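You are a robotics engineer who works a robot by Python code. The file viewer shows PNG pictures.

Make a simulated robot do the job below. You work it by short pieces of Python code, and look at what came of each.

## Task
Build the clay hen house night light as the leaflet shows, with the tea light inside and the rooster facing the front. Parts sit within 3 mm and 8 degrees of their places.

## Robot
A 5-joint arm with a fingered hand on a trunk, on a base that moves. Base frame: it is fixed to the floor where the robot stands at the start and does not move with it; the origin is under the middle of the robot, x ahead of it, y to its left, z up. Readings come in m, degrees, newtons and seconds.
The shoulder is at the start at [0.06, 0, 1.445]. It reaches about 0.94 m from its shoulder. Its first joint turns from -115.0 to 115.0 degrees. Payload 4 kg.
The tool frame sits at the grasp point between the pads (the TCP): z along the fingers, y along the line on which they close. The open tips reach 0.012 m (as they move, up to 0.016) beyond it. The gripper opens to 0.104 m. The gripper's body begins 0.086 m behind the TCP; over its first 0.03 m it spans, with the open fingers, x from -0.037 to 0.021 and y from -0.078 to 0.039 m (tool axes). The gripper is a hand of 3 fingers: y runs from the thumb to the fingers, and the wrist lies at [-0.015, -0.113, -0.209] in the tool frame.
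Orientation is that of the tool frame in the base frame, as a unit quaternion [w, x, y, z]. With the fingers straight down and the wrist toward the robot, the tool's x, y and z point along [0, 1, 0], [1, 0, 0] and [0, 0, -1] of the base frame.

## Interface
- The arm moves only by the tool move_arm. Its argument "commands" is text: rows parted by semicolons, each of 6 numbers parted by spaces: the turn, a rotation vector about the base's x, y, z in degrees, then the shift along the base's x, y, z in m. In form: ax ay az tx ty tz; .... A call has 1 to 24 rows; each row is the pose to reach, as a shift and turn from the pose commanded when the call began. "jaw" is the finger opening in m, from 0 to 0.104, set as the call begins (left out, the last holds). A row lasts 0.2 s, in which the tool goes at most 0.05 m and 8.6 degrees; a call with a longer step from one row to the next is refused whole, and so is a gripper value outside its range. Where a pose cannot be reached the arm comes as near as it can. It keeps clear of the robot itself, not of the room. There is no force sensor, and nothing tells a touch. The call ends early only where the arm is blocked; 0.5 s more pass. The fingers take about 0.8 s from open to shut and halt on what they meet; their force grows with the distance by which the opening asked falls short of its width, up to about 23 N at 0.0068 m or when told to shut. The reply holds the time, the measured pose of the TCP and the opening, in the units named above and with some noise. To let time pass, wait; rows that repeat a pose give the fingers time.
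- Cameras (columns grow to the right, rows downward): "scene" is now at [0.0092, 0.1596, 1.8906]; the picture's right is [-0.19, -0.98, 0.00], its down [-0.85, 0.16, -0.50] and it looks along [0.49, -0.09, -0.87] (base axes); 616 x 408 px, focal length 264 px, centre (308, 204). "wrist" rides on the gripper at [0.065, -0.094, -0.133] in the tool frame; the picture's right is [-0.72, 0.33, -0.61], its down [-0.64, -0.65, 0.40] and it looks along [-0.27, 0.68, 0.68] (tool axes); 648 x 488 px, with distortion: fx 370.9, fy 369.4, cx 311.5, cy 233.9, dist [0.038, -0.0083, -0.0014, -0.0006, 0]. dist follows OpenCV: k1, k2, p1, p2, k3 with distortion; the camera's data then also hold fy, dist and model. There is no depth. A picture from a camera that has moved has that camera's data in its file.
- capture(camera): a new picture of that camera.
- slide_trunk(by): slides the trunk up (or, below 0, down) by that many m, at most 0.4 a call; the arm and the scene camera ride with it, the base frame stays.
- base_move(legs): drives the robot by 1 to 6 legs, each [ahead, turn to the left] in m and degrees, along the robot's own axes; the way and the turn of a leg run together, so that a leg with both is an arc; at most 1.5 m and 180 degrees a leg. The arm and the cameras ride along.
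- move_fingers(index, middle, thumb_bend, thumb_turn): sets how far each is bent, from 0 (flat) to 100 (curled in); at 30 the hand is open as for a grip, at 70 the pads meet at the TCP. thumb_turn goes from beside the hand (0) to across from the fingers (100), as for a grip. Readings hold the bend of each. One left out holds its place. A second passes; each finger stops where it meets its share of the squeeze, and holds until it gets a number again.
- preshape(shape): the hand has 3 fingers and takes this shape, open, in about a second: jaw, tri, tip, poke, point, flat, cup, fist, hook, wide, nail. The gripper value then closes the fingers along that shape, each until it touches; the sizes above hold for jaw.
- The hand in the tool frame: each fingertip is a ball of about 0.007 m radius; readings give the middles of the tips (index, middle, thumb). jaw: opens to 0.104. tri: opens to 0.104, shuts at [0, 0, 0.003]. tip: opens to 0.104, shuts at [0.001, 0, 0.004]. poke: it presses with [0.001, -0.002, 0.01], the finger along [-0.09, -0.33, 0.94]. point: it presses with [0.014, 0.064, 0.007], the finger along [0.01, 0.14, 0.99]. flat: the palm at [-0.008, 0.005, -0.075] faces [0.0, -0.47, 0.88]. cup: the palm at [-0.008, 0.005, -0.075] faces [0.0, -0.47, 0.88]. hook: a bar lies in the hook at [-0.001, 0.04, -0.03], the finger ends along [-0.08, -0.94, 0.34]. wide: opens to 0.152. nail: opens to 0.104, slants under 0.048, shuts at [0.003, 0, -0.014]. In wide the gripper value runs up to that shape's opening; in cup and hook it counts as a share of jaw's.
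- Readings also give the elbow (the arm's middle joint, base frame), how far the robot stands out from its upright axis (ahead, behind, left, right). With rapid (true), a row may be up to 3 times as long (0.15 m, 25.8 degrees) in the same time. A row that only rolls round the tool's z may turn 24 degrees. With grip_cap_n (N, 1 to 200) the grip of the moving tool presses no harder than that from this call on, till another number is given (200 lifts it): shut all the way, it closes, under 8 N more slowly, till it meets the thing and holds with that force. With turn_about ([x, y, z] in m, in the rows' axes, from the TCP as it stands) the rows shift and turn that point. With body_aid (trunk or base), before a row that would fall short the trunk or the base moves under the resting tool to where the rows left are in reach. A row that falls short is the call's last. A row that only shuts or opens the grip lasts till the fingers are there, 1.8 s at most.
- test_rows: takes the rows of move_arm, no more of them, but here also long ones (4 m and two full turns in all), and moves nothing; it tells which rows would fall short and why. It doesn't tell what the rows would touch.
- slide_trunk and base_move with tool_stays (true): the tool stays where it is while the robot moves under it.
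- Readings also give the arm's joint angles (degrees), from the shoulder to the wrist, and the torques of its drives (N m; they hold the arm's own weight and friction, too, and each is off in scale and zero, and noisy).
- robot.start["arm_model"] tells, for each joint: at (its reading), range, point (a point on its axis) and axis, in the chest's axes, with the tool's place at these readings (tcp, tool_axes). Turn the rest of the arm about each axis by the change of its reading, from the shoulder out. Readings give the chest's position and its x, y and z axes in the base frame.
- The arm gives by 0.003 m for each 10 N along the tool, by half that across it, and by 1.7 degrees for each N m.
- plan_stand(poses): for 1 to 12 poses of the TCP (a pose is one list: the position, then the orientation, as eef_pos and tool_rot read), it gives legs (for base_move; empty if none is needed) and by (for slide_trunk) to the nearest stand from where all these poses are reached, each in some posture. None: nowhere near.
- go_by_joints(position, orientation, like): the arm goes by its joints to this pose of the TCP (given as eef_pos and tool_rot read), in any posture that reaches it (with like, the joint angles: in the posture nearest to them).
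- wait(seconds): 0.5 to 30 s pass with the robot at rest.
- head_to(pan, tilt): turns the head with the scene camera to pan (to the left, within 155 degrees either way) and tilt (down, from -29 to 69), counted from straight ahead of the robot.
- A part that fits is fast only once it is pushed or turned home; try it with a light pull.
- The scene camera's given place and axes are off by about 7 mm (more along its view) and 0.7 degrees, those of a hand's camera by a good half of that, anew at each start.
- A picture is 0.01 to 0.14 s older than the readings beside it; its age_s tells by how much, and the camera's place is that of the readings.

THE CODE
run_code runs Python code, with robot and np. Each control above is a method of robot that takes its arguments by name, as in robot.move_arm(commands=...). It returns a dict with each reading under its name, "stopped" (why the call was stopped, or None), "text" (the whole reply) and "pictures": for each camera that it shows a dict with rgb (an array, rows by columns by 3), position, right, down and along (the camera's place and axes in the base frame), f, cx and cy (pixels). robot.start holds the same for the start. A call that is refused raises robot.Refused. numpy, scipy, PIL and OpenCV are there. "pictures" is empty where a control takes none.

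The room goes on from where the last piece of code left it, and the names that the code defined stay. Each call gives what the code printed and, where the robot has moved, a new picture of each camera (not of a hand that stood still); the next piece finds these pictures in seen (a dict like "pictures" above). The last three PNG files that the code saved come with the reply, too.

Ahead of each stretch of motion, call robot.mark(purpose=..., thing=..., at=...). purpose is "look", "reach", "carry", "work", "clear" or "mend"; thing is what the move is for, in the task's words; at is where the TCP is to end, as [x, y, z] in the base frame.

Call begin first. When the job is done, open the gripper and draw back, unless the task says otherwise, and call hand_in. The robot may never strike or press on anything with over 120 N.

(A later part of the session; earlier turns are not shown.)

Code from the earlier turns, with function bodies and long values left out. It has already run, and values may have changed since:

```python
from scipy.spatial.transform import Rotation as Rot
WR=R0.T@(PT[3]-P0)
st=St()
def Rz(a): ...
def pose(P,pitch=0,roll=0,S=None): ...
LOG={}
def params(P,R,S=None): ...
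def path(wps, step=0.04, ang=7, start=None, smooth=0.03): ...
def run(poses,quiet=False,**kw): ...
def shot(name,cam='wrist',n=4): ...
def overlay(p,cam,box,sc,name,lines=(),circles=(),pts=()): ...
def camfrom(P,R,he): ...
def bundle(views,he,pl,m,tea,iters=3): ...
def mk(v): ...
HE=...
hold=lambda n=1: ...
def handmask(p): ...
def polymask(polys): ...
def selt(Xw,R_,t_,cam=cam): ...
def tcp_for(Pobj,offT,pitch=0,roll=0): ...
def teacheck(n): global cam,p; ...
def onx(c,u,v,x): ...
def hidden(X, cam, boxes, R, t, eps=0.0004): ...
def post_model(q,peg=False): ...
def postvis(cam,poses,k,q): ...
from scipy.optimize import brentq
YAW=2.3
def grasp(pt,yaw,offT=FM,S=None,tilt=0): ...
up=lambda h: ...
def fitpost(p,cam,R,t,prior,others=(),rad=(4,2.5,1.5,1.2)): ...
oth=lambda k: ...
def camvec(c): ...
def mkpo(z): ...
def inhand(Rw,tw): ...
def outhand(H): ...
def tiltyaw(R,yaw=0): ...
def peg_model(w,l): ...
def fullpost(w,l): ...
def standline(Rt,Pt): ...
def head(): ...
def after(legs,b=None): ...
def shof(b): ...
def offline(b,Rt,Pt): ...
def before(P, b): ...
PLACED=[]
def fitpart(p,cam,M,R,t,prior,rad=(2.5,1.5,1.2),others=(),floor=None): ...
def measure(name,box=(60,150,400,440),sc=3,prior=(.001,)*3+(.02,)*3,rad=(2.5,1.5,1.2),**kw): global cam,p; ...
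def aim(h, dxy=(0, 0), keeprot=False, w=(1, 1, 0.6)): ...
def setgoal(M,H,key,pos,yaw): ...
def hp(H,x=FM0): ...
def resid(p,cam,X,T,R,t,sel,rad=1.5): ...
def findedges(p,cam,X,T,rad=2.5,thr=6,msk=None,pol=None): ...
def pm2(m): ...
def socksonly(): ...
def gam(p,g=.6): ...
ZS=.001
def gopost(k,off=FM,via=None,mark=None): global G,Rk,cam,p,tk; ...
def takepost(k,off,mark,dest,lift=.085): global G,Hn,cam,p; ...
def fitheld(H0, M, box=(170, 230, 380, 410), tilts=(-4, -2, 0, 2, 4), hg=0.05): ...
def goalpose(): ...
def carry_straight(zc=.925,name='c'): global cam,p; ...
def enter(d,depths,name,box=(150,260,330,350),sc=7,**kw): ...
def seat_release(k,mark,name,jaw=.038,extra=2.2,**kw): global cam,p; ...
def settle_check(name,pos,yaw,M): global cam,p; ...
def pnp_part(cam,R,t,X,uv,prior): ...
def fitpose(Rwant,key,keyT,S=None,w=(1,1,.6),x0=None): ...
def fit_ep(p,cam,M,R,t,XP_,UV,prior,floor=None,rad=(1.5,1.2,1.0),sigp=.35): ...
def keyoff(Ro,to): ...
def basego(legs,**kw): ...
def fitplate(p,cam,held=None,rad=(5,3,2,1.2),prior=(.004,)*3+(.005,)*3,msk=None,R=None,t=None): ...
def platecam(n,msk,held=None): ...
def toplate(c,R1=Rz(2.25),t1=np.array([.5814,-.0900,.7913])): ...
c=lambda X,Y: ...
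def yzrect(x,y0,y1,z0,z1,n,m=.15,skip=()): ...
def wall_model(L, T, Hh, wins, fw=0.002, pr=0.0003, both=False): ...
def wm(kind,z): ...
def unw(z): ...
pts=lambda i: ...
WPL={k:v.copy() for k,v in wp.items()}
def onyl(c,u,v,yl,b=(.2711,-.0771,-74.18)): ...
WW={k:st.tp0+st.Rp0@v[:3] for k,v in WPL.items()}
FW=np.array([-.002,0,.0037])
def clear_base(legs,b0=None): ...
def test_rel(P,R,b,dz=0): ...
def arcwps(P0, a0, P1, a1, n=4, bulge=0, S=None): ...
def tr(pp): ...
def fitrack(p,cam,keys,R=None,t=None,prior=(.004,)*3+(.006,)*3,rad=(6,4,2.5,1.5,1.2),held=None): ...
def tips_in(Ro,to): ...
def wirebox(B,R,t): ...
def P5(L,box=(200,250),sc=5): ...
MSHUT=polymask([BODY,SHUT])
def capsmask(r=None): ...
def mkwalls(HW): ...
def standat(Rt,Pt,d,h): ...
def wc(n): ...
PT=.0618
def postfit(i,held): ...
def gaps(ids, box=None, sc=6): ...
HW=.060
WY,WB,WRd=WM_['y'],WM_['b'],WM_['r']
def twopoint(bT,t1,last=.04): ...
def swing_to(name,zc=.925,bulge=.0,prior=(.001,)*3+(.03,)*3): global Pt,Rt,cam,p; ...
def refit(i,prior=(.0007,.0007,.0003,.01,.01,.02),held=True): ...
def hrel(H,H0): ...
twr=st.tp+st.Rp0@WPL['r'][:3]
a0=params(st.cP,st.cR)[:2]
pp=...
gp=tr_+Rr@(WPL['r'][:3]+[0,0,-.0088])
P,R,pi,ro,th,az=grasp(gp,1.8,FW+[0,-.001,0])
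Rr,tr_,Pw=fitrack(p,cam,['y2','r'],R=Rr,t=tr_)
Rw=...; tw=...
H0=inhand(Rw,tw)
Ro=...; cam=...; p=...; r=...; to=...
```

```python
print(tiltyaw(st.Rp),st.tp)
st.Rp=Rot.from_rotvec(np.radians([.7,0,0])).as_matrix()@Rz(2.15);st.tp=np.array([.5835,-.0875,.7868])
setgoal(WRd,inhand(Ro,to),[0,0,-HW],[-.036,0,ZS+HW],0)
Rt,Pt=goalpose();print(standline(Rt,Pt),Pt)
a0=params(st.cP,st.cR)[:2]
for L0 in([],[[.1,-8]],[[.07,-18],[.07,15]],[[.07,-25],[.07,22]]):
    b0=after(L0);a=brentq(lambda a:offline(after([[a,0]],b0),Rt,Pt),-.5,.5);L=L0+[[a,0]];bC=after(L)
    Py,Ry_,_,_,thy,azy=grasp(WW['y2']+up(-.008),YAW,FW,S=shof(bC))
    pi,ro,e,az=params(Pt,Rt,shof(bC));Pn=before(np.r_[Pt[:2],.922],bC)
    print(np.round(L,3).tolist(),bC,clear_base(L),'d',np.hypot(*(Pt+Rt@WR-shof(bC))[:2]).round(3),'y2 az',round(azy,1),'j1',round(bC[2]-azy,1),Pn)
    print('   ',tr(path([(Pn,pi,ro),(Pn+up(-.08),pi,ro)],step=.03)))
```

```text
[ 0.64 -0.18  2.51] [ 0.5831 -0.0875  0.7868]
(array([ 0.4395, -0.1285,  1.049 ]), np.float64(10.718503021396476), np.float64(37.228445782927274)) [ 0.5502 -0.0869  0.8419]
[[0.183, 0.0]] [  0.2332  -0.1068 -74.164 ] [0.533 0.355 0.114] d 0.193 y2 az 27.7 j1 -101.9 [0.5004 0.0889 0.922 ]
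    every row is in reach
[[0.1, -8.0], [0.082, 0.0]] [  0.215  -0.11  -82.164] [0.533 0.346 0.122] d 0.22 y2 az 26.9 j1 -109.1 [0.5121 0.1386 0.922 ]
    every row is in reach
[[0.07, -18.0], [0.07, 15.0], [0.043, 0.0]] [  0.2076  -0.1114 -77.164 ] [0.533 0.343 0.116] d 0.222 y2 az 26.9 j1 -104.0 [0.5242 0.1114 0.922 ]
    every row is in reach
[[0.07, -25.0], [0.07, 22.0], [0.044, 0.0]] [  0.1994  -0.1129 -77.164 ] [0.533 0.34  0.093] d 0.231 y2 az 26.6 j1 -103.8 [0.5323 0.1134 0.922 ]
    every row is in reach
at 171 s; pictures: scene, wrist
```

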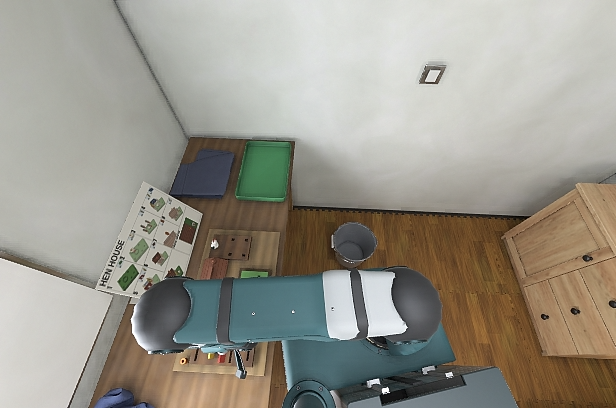

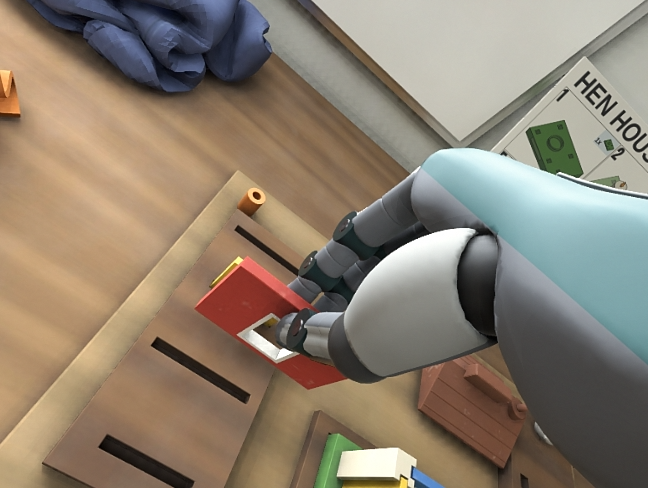

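```python
a=brentq(lambda a:offline(after([[a,0]]),Rt,Pt),-.5,.5);b=after([[a,0]])
pi,ro,e,az=params(Pt,Rt,shof(b));Pn=before(np.r_[Pt[:2],.922],b)
run(path([(Pn,pi,ro)],step=.045))
p=shot('rn');cam=camfrom(st.cP,st.cR,HE)
Ro,to,P2=fitpart(p,cam,st.M,*outhand(st.H),(.001,)*3+(.03,)*3,rad=(4,2.5,1.5,1.2));st.H=inhand(Ro,to)
Rt,Pt=goalpose();a=brentq(lambda a:offline(after([[a,0]]),Rt,Pt),-.5,.5);print('leg',a)
basego([[a,0]]);print('off line',offline(after([]),Rt,Pt))
k=measure('ra',box=(60,200,400,488),sc=4)
P,pi,ro=aim(PT+.004,w=(1,1,1))
```

```text
t 171.8 P [0.4957 0.084  0.9272] err mm [-4.6756 -4.8656  5.2   ] rot [-0.32 -0.35 -0.19] w 0.0012 q [-84.2  82.1 129.5 -69.1   8. ] chest 1.4452
 fit n 94 med px 0.08 d mm [ 0.11  0.02 -0.27] deg [-0.06  0.38 -0.25] sd [0.18 0.06 0.28] [0.12 0.09 0.12]
leg 0.18393169117521913
stopped None False chest [ 0.2335 -0.1077  1.4448] -73.98 sh [ 0.2501 -0.1654  1.4448]
t 173.9 P [ 0.5472 -0.0922  0.9282] err mm [-3.4098 -5.3893  6.2   ] rot [-0.81 -0.24  0.36] w 0.0004 q [-84.3  81.9 129.5 -68.7   7.5] chest 1.4448
off line 0.0002441264534037632
 fit n 380 med px 0.19 d mm [-0.08  0.03  0.16] deg [ 0.05  0.04 -0.09] sd [0.05 0.03 0.12] [0.04 0.06 0.03]
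  plate moved [-0.83  3.62  0.33] [ 0.1   0.14 -0.19]
 fit n 89 med px 0.08 d mm [-0.13 -0.19  0.13] deg [ 0.22 -0.21  0.5 ] sd [0.17 0.06 0.28] [0.11 0.09 0.12]
ra key off mm [ 0.73 -2.59 79.61] turn [0.06 0.04 0.63]
 aim [ 0.5498 -0.0845  0.9082] 0.24 9.56 left [0.55 0.11 0.33]
at 174 s; pictures: scene, wrist, a.png
```

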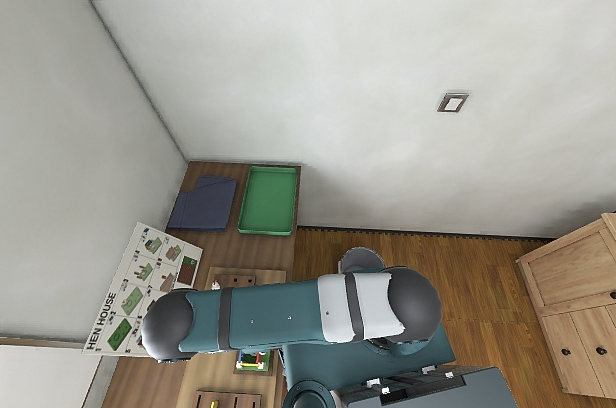

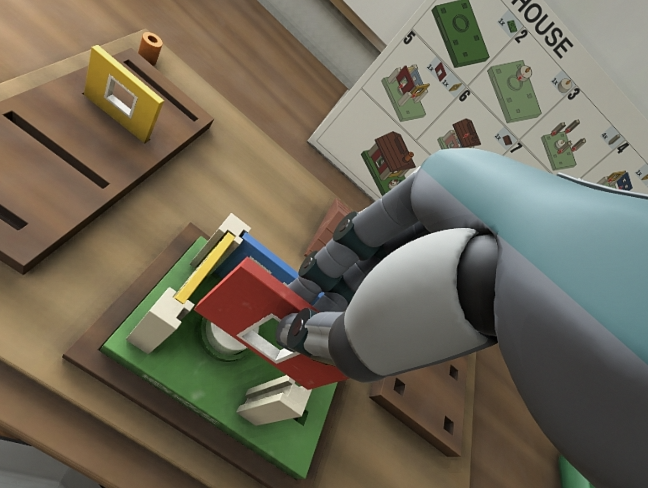

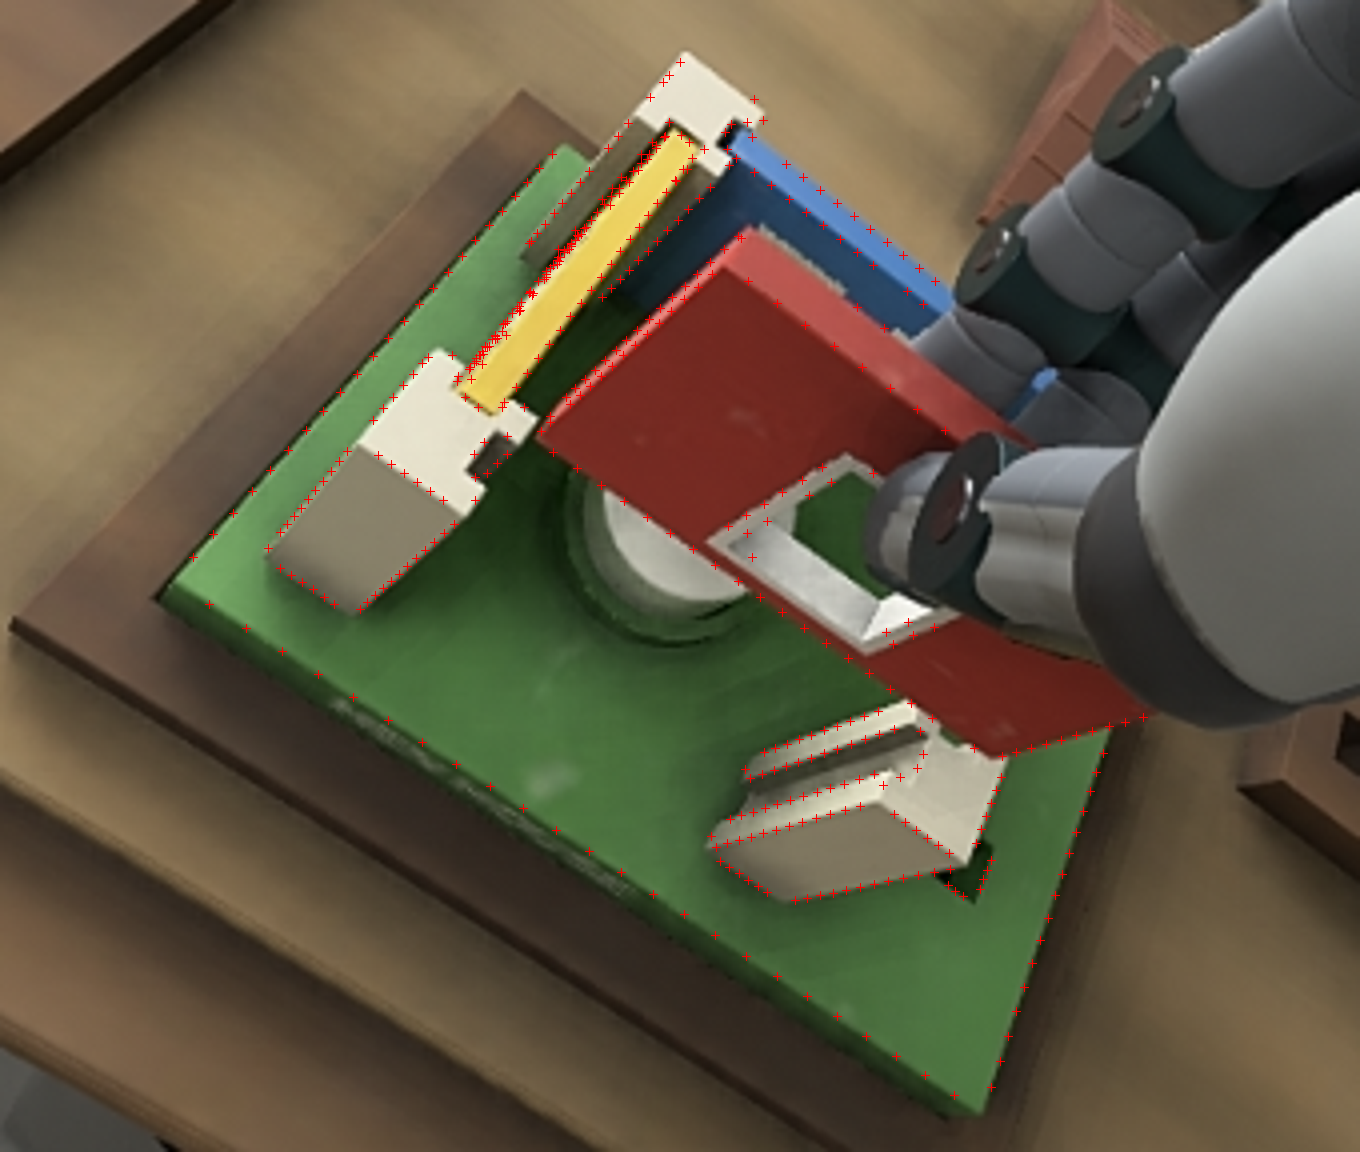

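```python
st.tkey=np.array([-.0362,.0003,ZS])
P,pi,ro=aim(PT+.0035,w=(.6,1,1))
run([pose(P+up(.007),pi,ro),pose(P+up(.002),pi,ro),pose(P,pi,ro)])
k=measure('rb',box=(140,240,360,430),sc=6)
d=gaps([3,0],(140,240,360,430))
```

```text
aim [ 0.5496 -0.0844  0.9078] 0.33 9.8 left [0.71 0.05 0.16]
t 174.9 P [ 0.5449 -0.0907  0.9119] err mm [-4.6799 -6.3075  4.147 ] rot [-0.89 -0.14  0.43] w 0.0004 q [-84.6  84.4 127.2 -68.9   8.5] chest 1.4452
 fit n 374 med px 0.23 d mm [-0.1   0.04  0.19] deg [ 0.08  0.04 -0.08] sd [0.05 0.03 0.11] [0.04 0.06 0.03]
  plate moved [0.36 0.56 0.06] [ 0.06 -0.16 -0.07]
 fit n 98 med px 0.10 d mm [ 0.01 -0.03 -0.07] deg [ 0.03  0.03 -0.03] sd [0.17 0.06 0.28] [0.1  0.09 0.12]
rb key off mm [-0.21 -0.52 65.28] turn [0.69 0.21 0.2 ]
 post 3 n 70 top [-36.55  46.    62.91] yaw [0.08 0.04 0.55] groove - wall end (across, along, up) [ 0.06  1.24 -3.87]
 post 0 n 74 top [-36.11 -45.31  62.77] yaw [-0.1   0.03 -0.05] groove - wall end (across, along, up) [ 0.18 -0.2  -3.03]
 shift wanted (plate mm) [0.12 0.52 0.01]
at 175 s; pictures: scene, wrist, a.png
```

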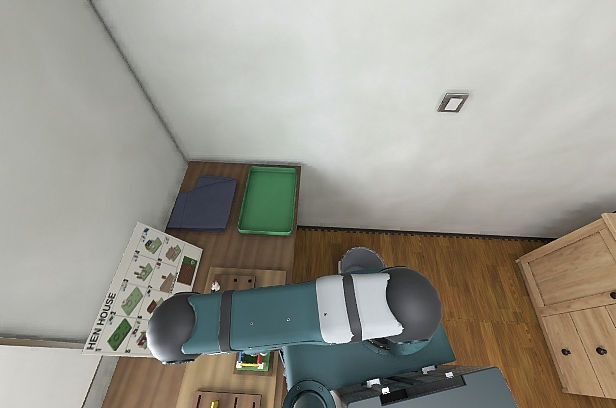

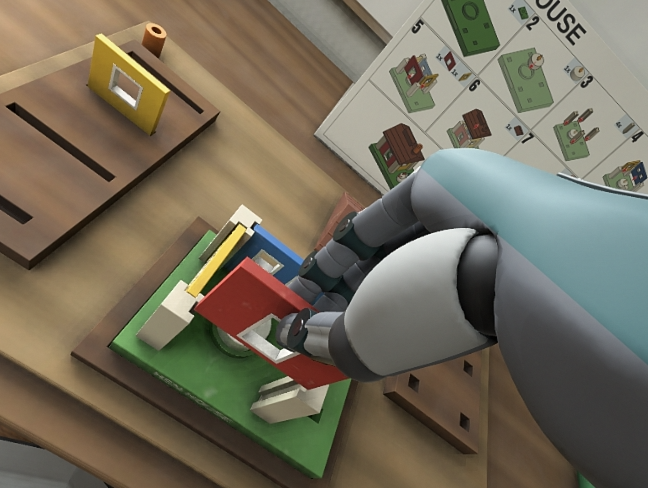

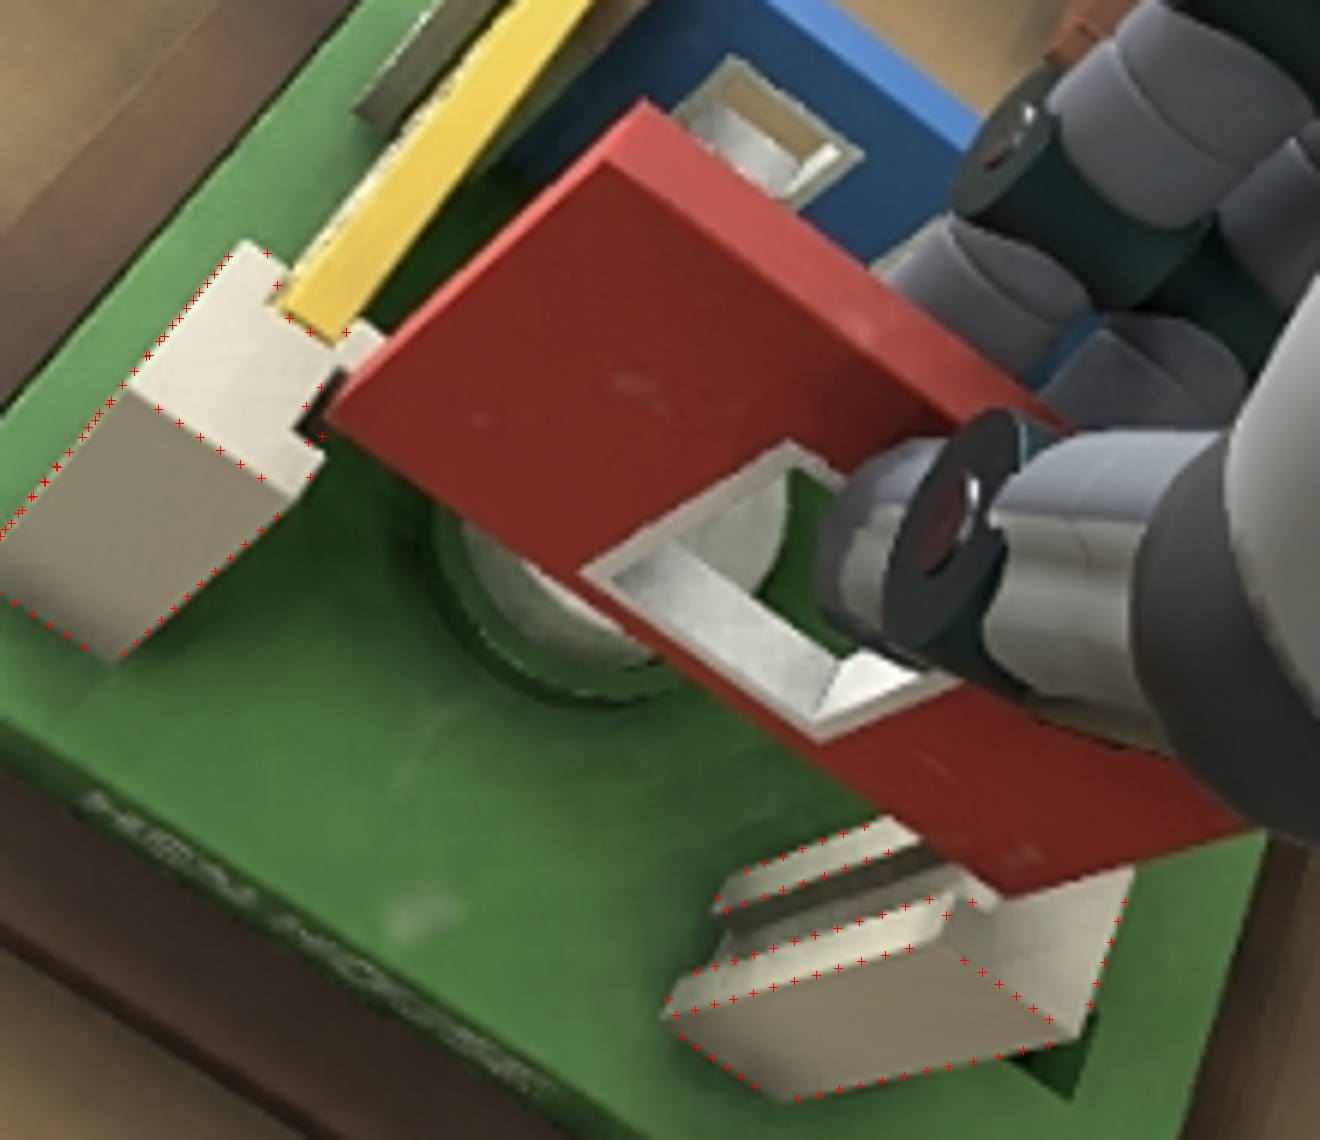

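```python
k=enter([.1,.55],[1,1.9],'rd',box=(140,240,360,430),sc=6)
d=gaps([3,0],(140,240,360,430))
```

```text
t 175.5 P [ 0.5472 -0.0902  0.9105] err mm [-2.4617 -6.3604  4.6387] rot [-0.71 -0.13  0.33] w 0.0004 q [-84.8  84.7 126.8 -68.8   8.6] chest 1.4452
[-0.78, -14.85, -0.3, 2.94, 0.1, -0.65, 0.17] [[0.0048, 0.0075, 0.0035], [-0.0113, 0.0069, 0.0043], [0.0002, -0.0086, 0.003]]
 fit n 390 med px 0.21 d mm [-0.11  0.03  0.08] deg [ 0.07  0.07 -0.07] sd [0.05 0.03 0.1 ] [0.04 0.06 0.03]
  plate moved [-0.4  -0.5   0.32] [-0.11  0.01  0.03]
 fit n 93 med px 0.11 d mm [ 0.05  0.02 -0.05] deg [-0.06  0.03  0.02] sd [0.17 0.06 0.29] [0.11 0.1  0.12]
rd key off mm [ 0.31  0.33 63.  ] turn [0.73 0.24 0.29]
 post 3 n 67 top [-36.57  46.02  62.91] yaw [0.05 0.07 0.53] groove - wall end (across, along, up) [-0.42  0.45 -1.61]
 post 0 n 74 top [-36.04 -45.37  62.78] yaw [-0.05  0.09 -0.13] groove - wall end (across, along, up) [-0.35 -1.08 -0.7 ]
 shift wanted (plate mm) [-0.38 -0.32 -0.  ]
at 176 s; pictures: scene, wrist, a.png
```

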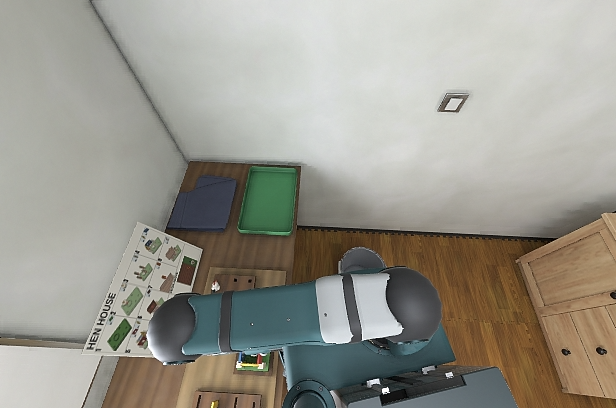

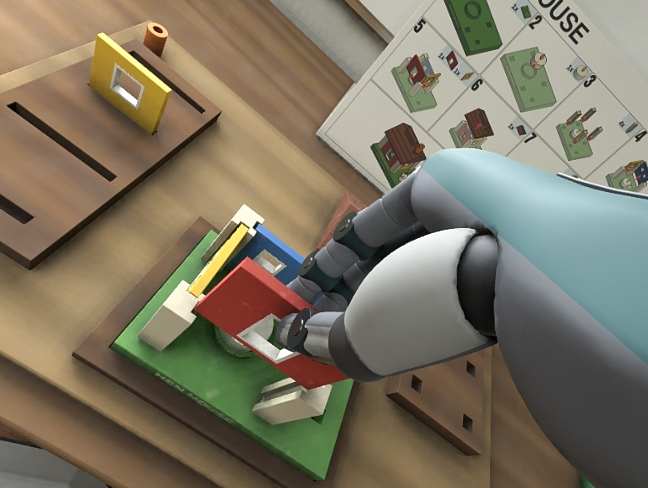

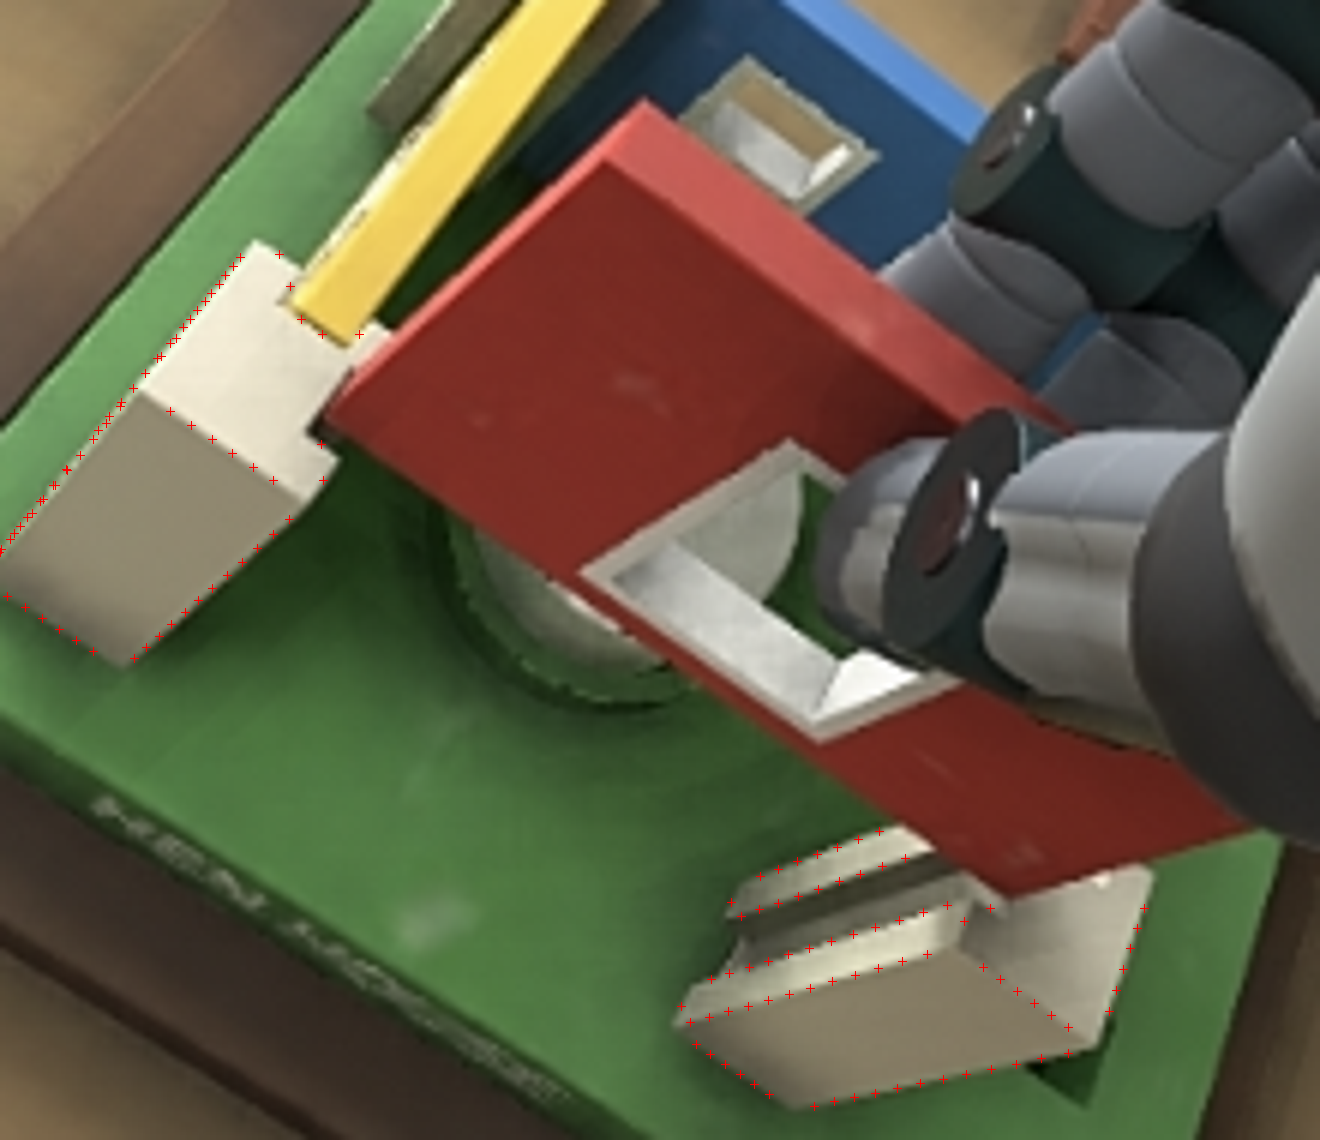

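```python
k=enter([-.3,-.25],[1.2,3,6],'re',box=(140,240,360,430),sc=6)
d=gaps([3,0],(140,240,360,430))
```

```text
t 176.4 P [ 0.5459 -0.0904  0.9042] err mm [-3.4703 -6.3006  4.3422] rot [-0.74 -0.14  0.38] w 0.0004 q [-84.8  85.8 125.8 -68.9   8.6] chest 1.4452
[-0.69, -15.39, -0.15, 3.02, 0.04, -0.76, 0.18] [[0.0048, 0.0075, 0.0035], [-0.0113, 0.0069, 0.0043], [0.0002, -0.0086, 0.003]]
 fit n 375 med px 0.22 d mm [-0.12  0.04  0.13] deg [ 0.09  0.08 -0.07] sd [0.05 0.03 0.1 ] [0.04 0.07 0.03]
  plate moved [ 0.95 -0.23  0.25] [ 0.02 -0.05 -0.04]
 fit n 93 med px 0.14 d mm [-0.16 -0.02  0.18] deg [ 0.12 -0.1   0.06] sd [0.18 0.07 0.31] [0.12 0.1  0.13]
re key off mm [-0.94  0.39 56.96] turn [0.86 0.19 0.35]
 post 3 n 66 top [-36.6   46.02  62.91] yaw [0.01 0.08 0.44] groove - wall end (across, along, up) [0.81 0.47 4.35]
 post 0 n 67 top [-35.99 -45.32  62.77] yaw [-0.16  0.15 -0.13] groove - wall end (across, along, up) [ 0.89 -1.    5.42]
 shift wanted (plate mm) [ 0.85 -0.26 -0.01]
at 176 s; pictures: scene, wrist, a.png
```

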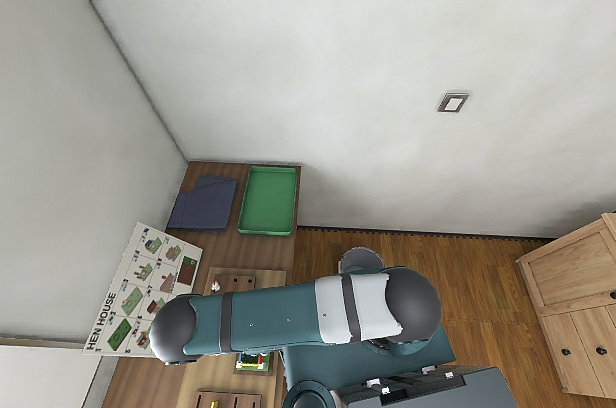

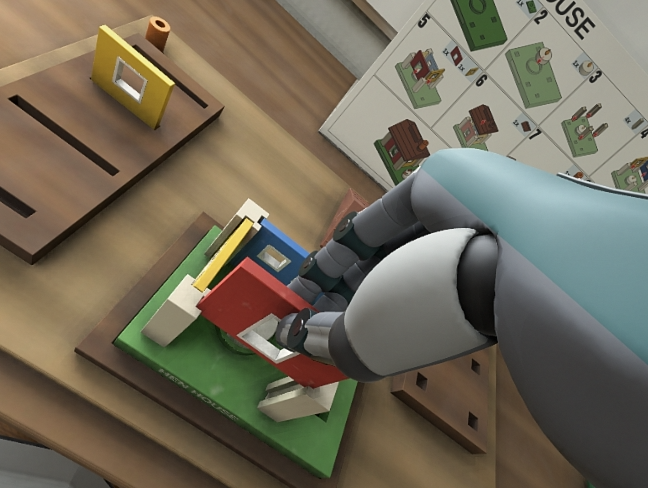

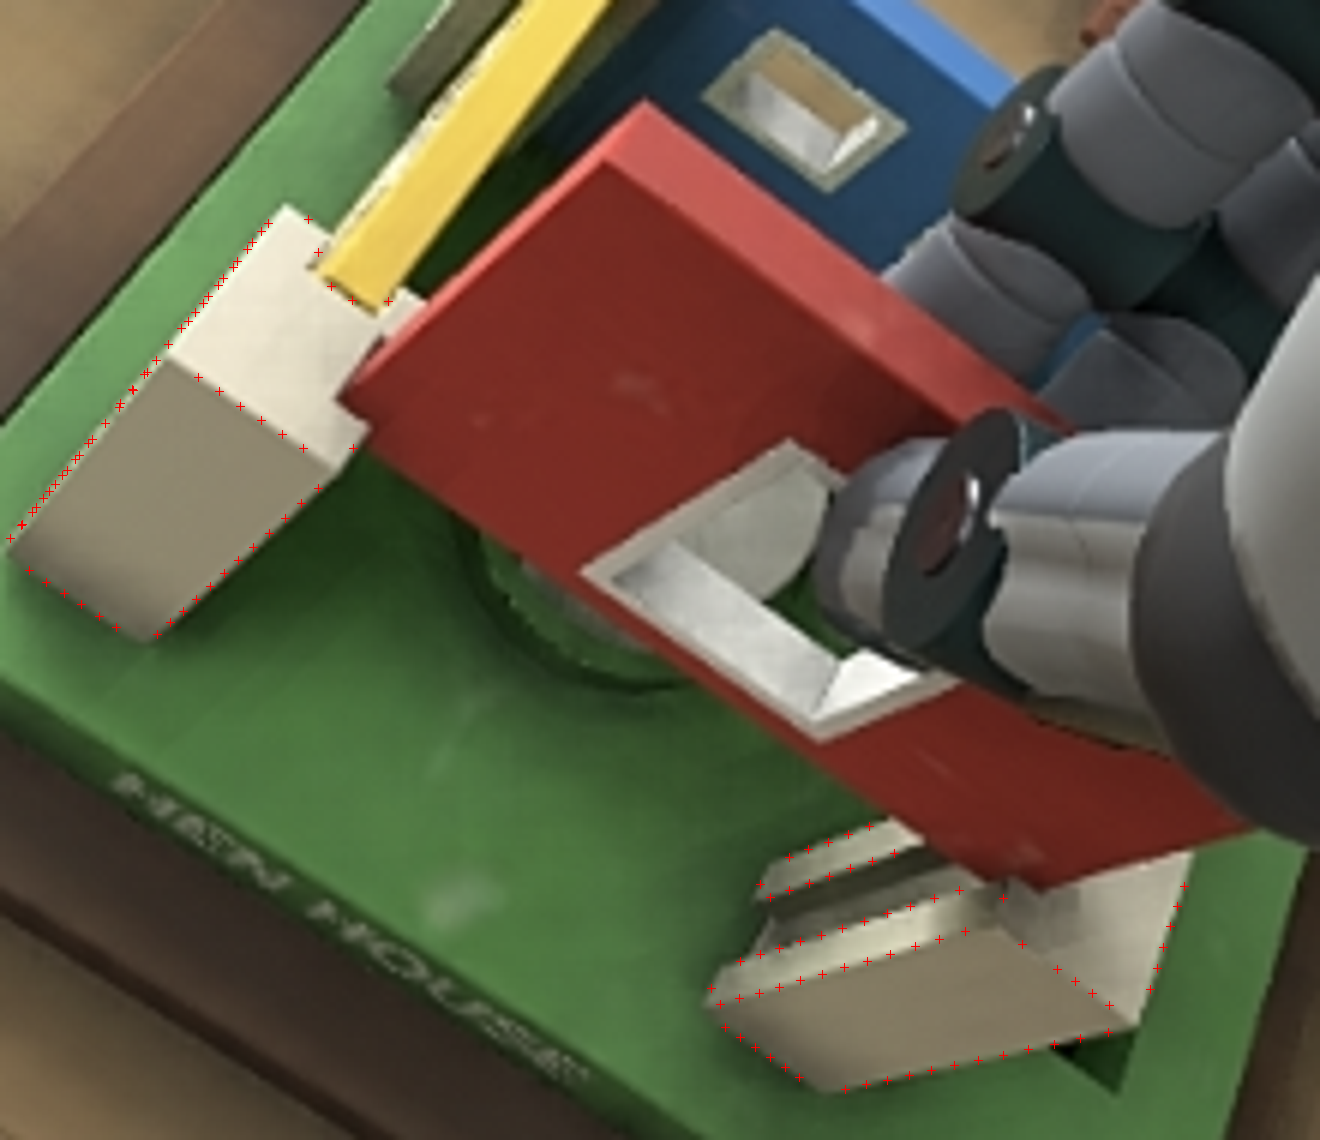

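```python
robot.mark(purpose='work',thing='red front wall',at=list(st.cP+up(-k[2])))
k=enter([.8,0],[5,15,28,41,49,52],'rf',box=(130,200,380,440),sc=5)
print(tips_in(*outhand(st.H)).ravel())
```

```text
t 178.1 P [ 0.5486 -0.0899  0.853 ] err mm [-1.5698 -5.8267  5.1409] rot [-0.74 -0.14  0.4 ] w 0.0004 q [-84.7  93.9 116.5 -67.7   8.6] chest 1.4452
[-0.77, -14.66, -0.28, 2.35, 0.09, -0.81, 0.17] [[0.0048, 0.0075, 0.0035], [-0.0113, 0.0069, 0.0043], [0.0002, -0.0086, 0.003]]
 fit n 349 med px 0.22 d mm [-0.09  0.01  0.  ] deg [ 0.02  0.06 -0.05] sd [0.05 0.02 0.07] [0.03 0.05 0.03]
  plate moved [-0.83 -0.64 -1.01] [ 0.06 -0.    0.02]
 fit n 55 med px 0.13 d mm [-0.04  0.26  0.12] deg [-0.32  0.26 -0.16] sd [0.4  0.13 0.58] [0.25 0.16 0.19]
rf key off mm [0.33 0.27 6.08] turn [0.49 0.46 0.13]
[ 10.4   7.7  -9.   10.2  -8.3 -11.1  -5.6   2.7  -8.9]
at 178 s; pictures: scene, wrist, a.png
```

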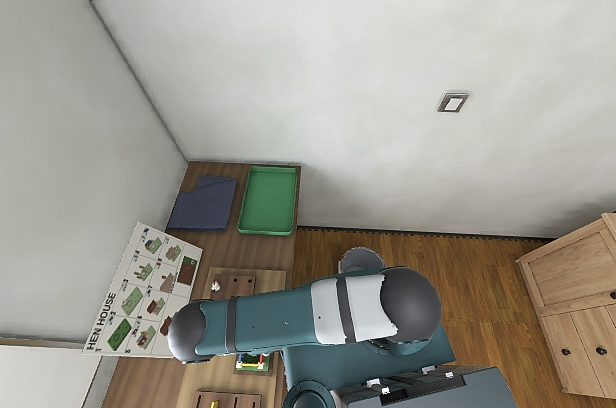

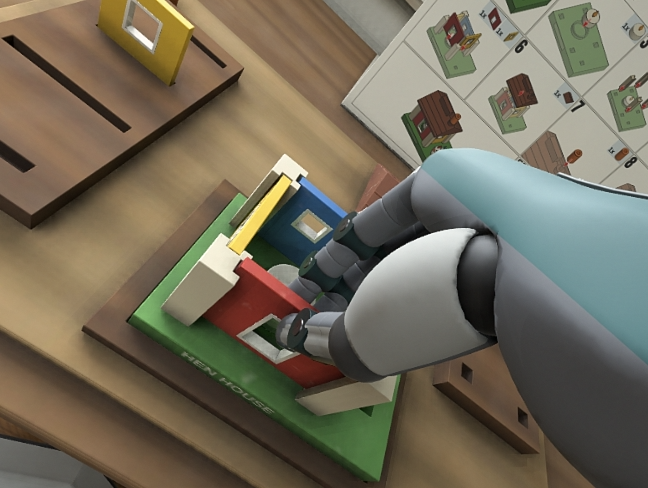

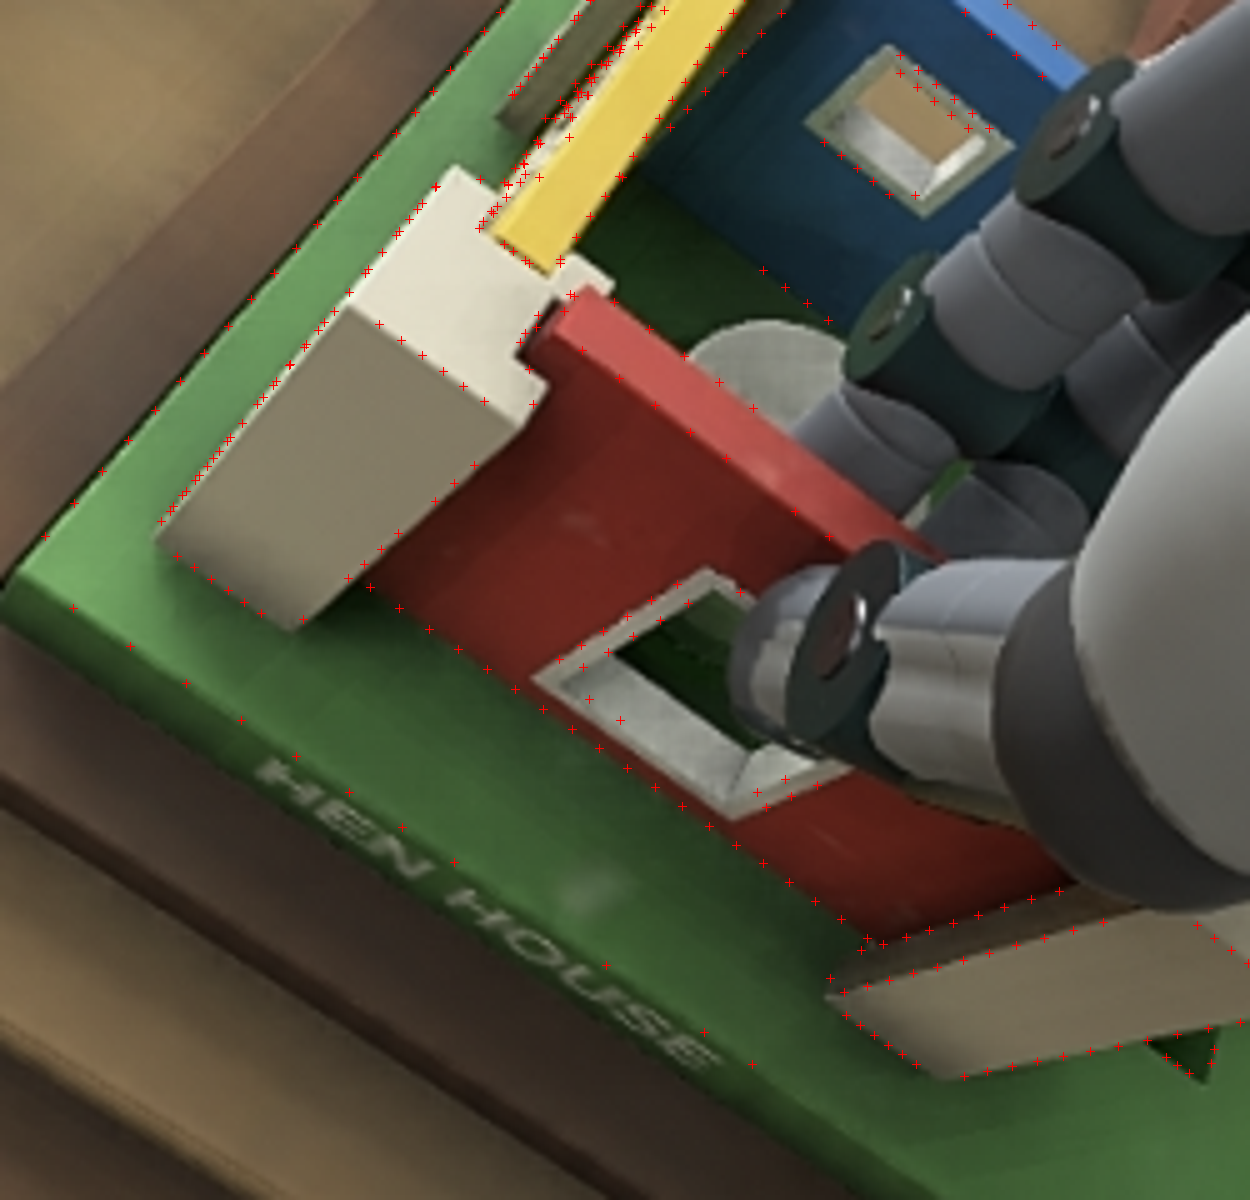

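```python
tp0,Rp0=st.tp.copy(),st.Rp.copy()
k=enter([-.4,0],[3,5.8,7.5],'rs',box=(130,200,380,440),sc=5)
```

```text
t 178.8 P [ 0.5472 -0.0902  0.8474] err mm [-2.57   -6.1134  7.0416] rot [-0.72 -0.3   0.38] w 0.0002 q [-84.7  94.7 115.5 -67.6   8.6] chest 1.4453
[0.08, -12.84, -0.03, 2.27, 0.02, -0.12, 0.1] [[0.0058, 0.0073, 0.0038], [-0.0119, 0.0072, 0.0038], [0.0002, -0.0086, 0.003]]
 fit n 314 med px 0.24 d mm [-0.03  0.    0.02] deg [ 0.03 -0.04 -0.05] sd [0.06 0.02 0.08] [0.03 0.06 0.03]
  plate moved [-0.46 -0.28 -2.5 ] [-0.13  0.13 -0.04]
 fit n 48 med px 0.12 d mm [0.21 0.54 0.83] deg [-1.14  0.89  0.34] sd [0.43 0.15 0.61] [0.28 0.17 0.21]
rs key off mm [-0.36 -0.21  1.83] turn [-0.51  1.26  0.51]
at 179 s; pictures: scene, wrist, a.png
```

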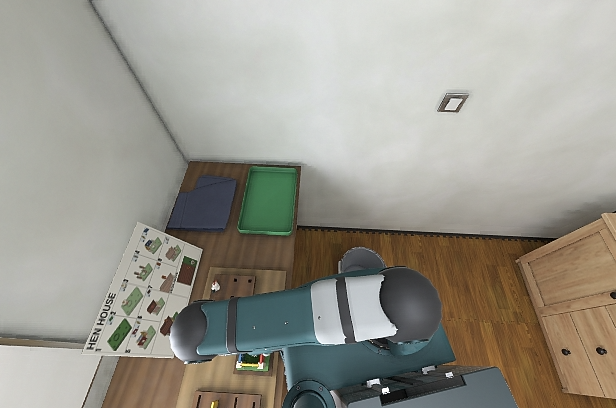

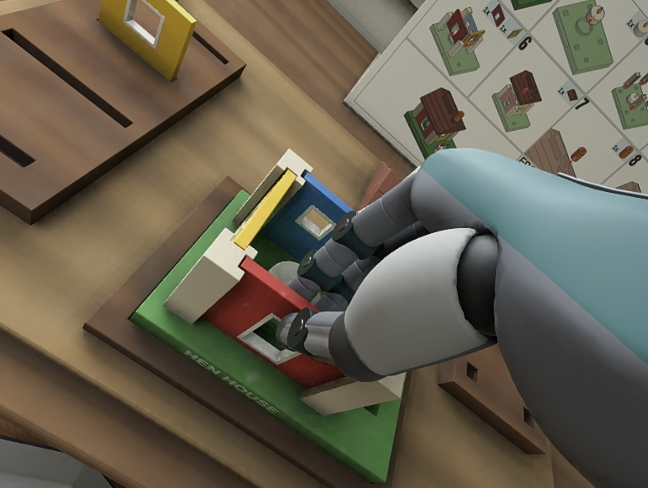

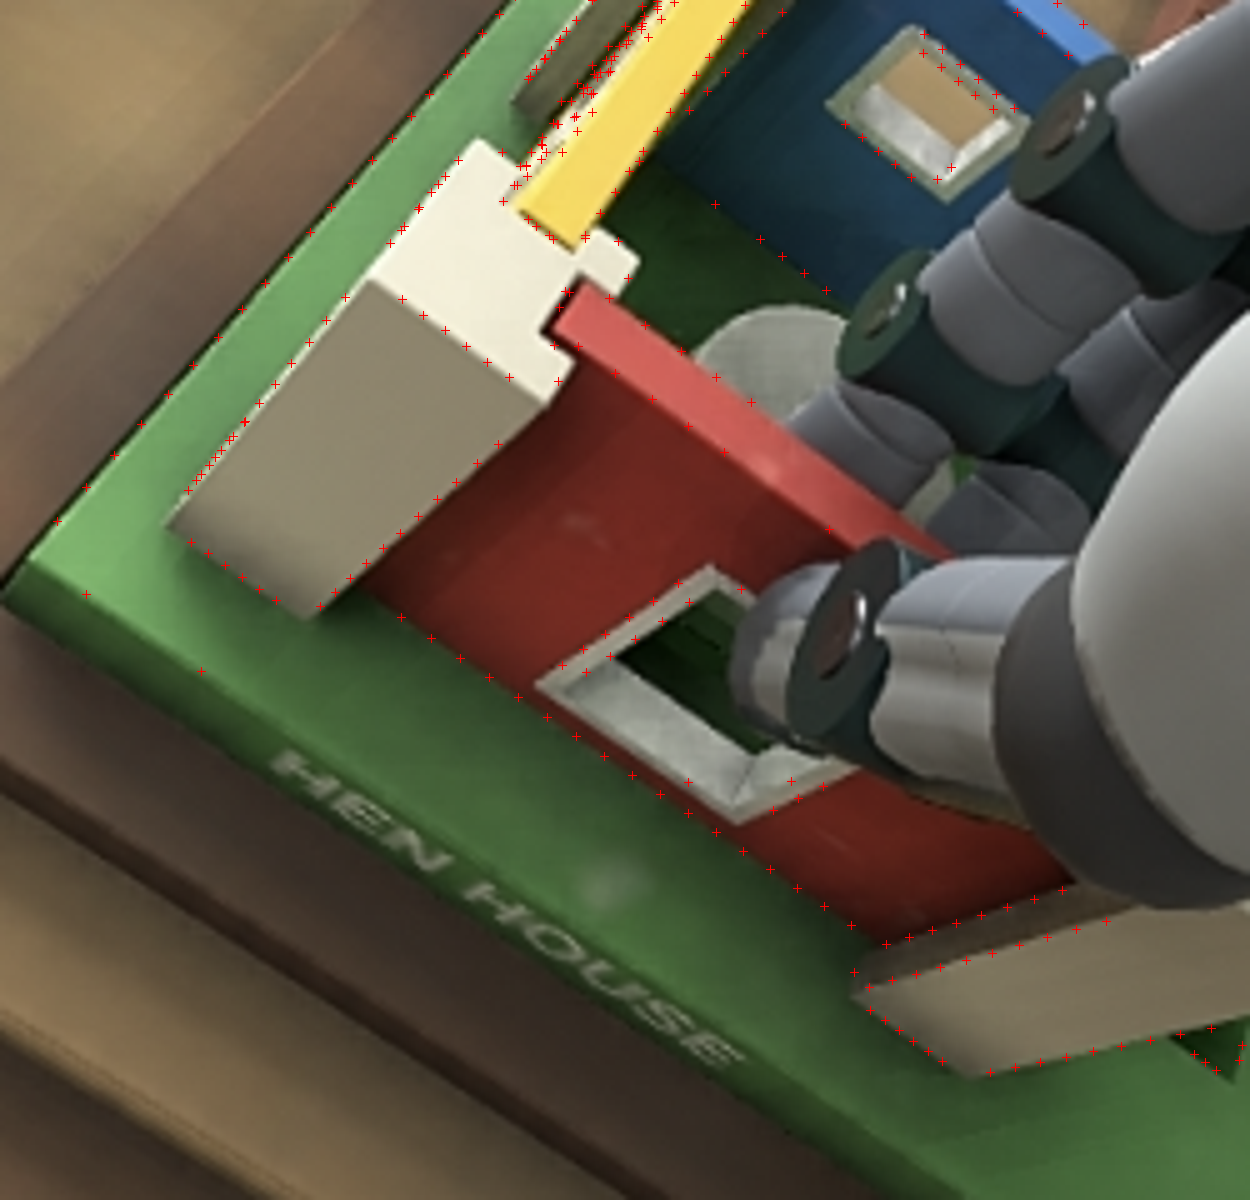

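```python
st.tp,st.Rp=tp0,Rp0
robot.mark(purpose='clear',thing='red front wall',at=list(st.cP+up(.05)))
pi,ro=params(st.cP,st.cR)[:2]
r=run([pose(st.cP+up(.0016),pi,ro)]*2,jaw=.024);print(r['joint torques'])
st.mask=None
dW,RW=settle_check('rr',np.array([-.036,0,ZS+HW]),0,WRd)
overlay(p,cam,(130,200,380,440),5,'b.png',lines=wirebox(WRd[2][0],st.Rp@RW,st.tp+st.Rp@dW))
PLACED.append((*WRd,Rz(.1),np.array([-.036,.0002,ZS+HW+.001])))
twy=st.tp+Rz(2.1)@WPL['y2'][:3];print(twy)
gp=twy+Rz(YAW)@[0,.004,-.008]
P,R,pi,ro,th,az=grasp(gp,YAW,FW);print(P,pi,ro,th,az)
a0=params(st.cP,st.cR)[:2]
pp=[pose(st.cP+up(.012),*a0)]+path([(st.cP+up(.052),*a0),(P+up(.065),pi,ro),(P+up(.032),pi,ro)],step=.045,ang=8,smooth=.025,start=pose(st.cP+up(.012),*a0))
print(np.array([q[0] for q in pp]).round(3),tr(pp))
if r['width']>.014:
    robot.mark(purpose='reach',thing='right yellow side wall',at=list(P))
    run(pp)
    p=shot('y2h');cam=camfrom(st.cP,st.cR,HE)
    Rr,tr_,Pw=fitrack(p,cam,['y2'],R=Rz(2.1),t=st.tp,prior=(.002,.002,.001)+(.002,)*3)
    overlay(p,cam,(100,150,420,488),3,'a.png',pts=Pw);print(tr_+Rr@WPL['y2'][:3],tiltyaw(Rr))
```

```text
t 179.8 P [ 0.547  -0.0895  0.8466] err mm [-2.77   -5.4134  4.6416] rot [-0.79 -0.22  0.38] w 0.0178 q [-84.6  94.9 115.4 -67.6   8.5] chest 1.4451
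[-0.63, -15.14, 0.0, 2.55, 0.05, -0.6, 0.21]
 fit n 270 med px 0.19 d mm [-0.39 -0.01  0.28] deg [ 0.02  0.09 -0.08] sd [0.09 0.03 0.11] [0.04 0.05 0.03]
  plate moved [-0.62  0.61  1.12] [-0.06  0.02 -0.  ]
 fit n 55 med px 0.16 d mm [-0.22  0.72  2.04] deg [-1.23  0.12  0.02] sd [0.59 0.15 0.87] [0.32 0.21 0.27]
rr placed off [-0.19  0.76  2.03] [-1.23  0.16  0.02]
[0.679  0.1022 0.8317]
[0.6788 0.1067 0.8278] 5.247098100035657 33.936072520039204 22.048136312905797 28.775852121214132
[[ 0.55  -0.084  0.854]
 [ 0.55  -0.084  0.875]
 [ 0.566 -0.06   0.894]
 [ 0.589 -0.025  0.894]
 [ 0.613  0.009  0.893]
 [ 0.636  0.043  0.893]
 [ 0.659  0.077  0.893]
 [ 0.679  0.106  0.88 ]
 [ 0.679  0.107  0.86 ]] every row is in reach
t 182.2 P [0.6742 0.1012 0.864 ] err mm [-4.5979 -5.4925  4.1551] rot [-0.68 -0.08  0.58] w 0.0222 q [-102.7   89.7   93.4  -45.2   33. ] chest 1.4453
 fit n 35 med px 0.16 d mm [ 2.48 -0.41 -0.58] deg [ 0.11  0.03 -0.1 ] sd [0.61 0.2  0.83] [0.11 0.11 0.11]
[0.6818 0.1016 0.8314] [0.11 0.03 2.  ]
at 182 s; pictures: scene, wrist, b.png, a.png
```

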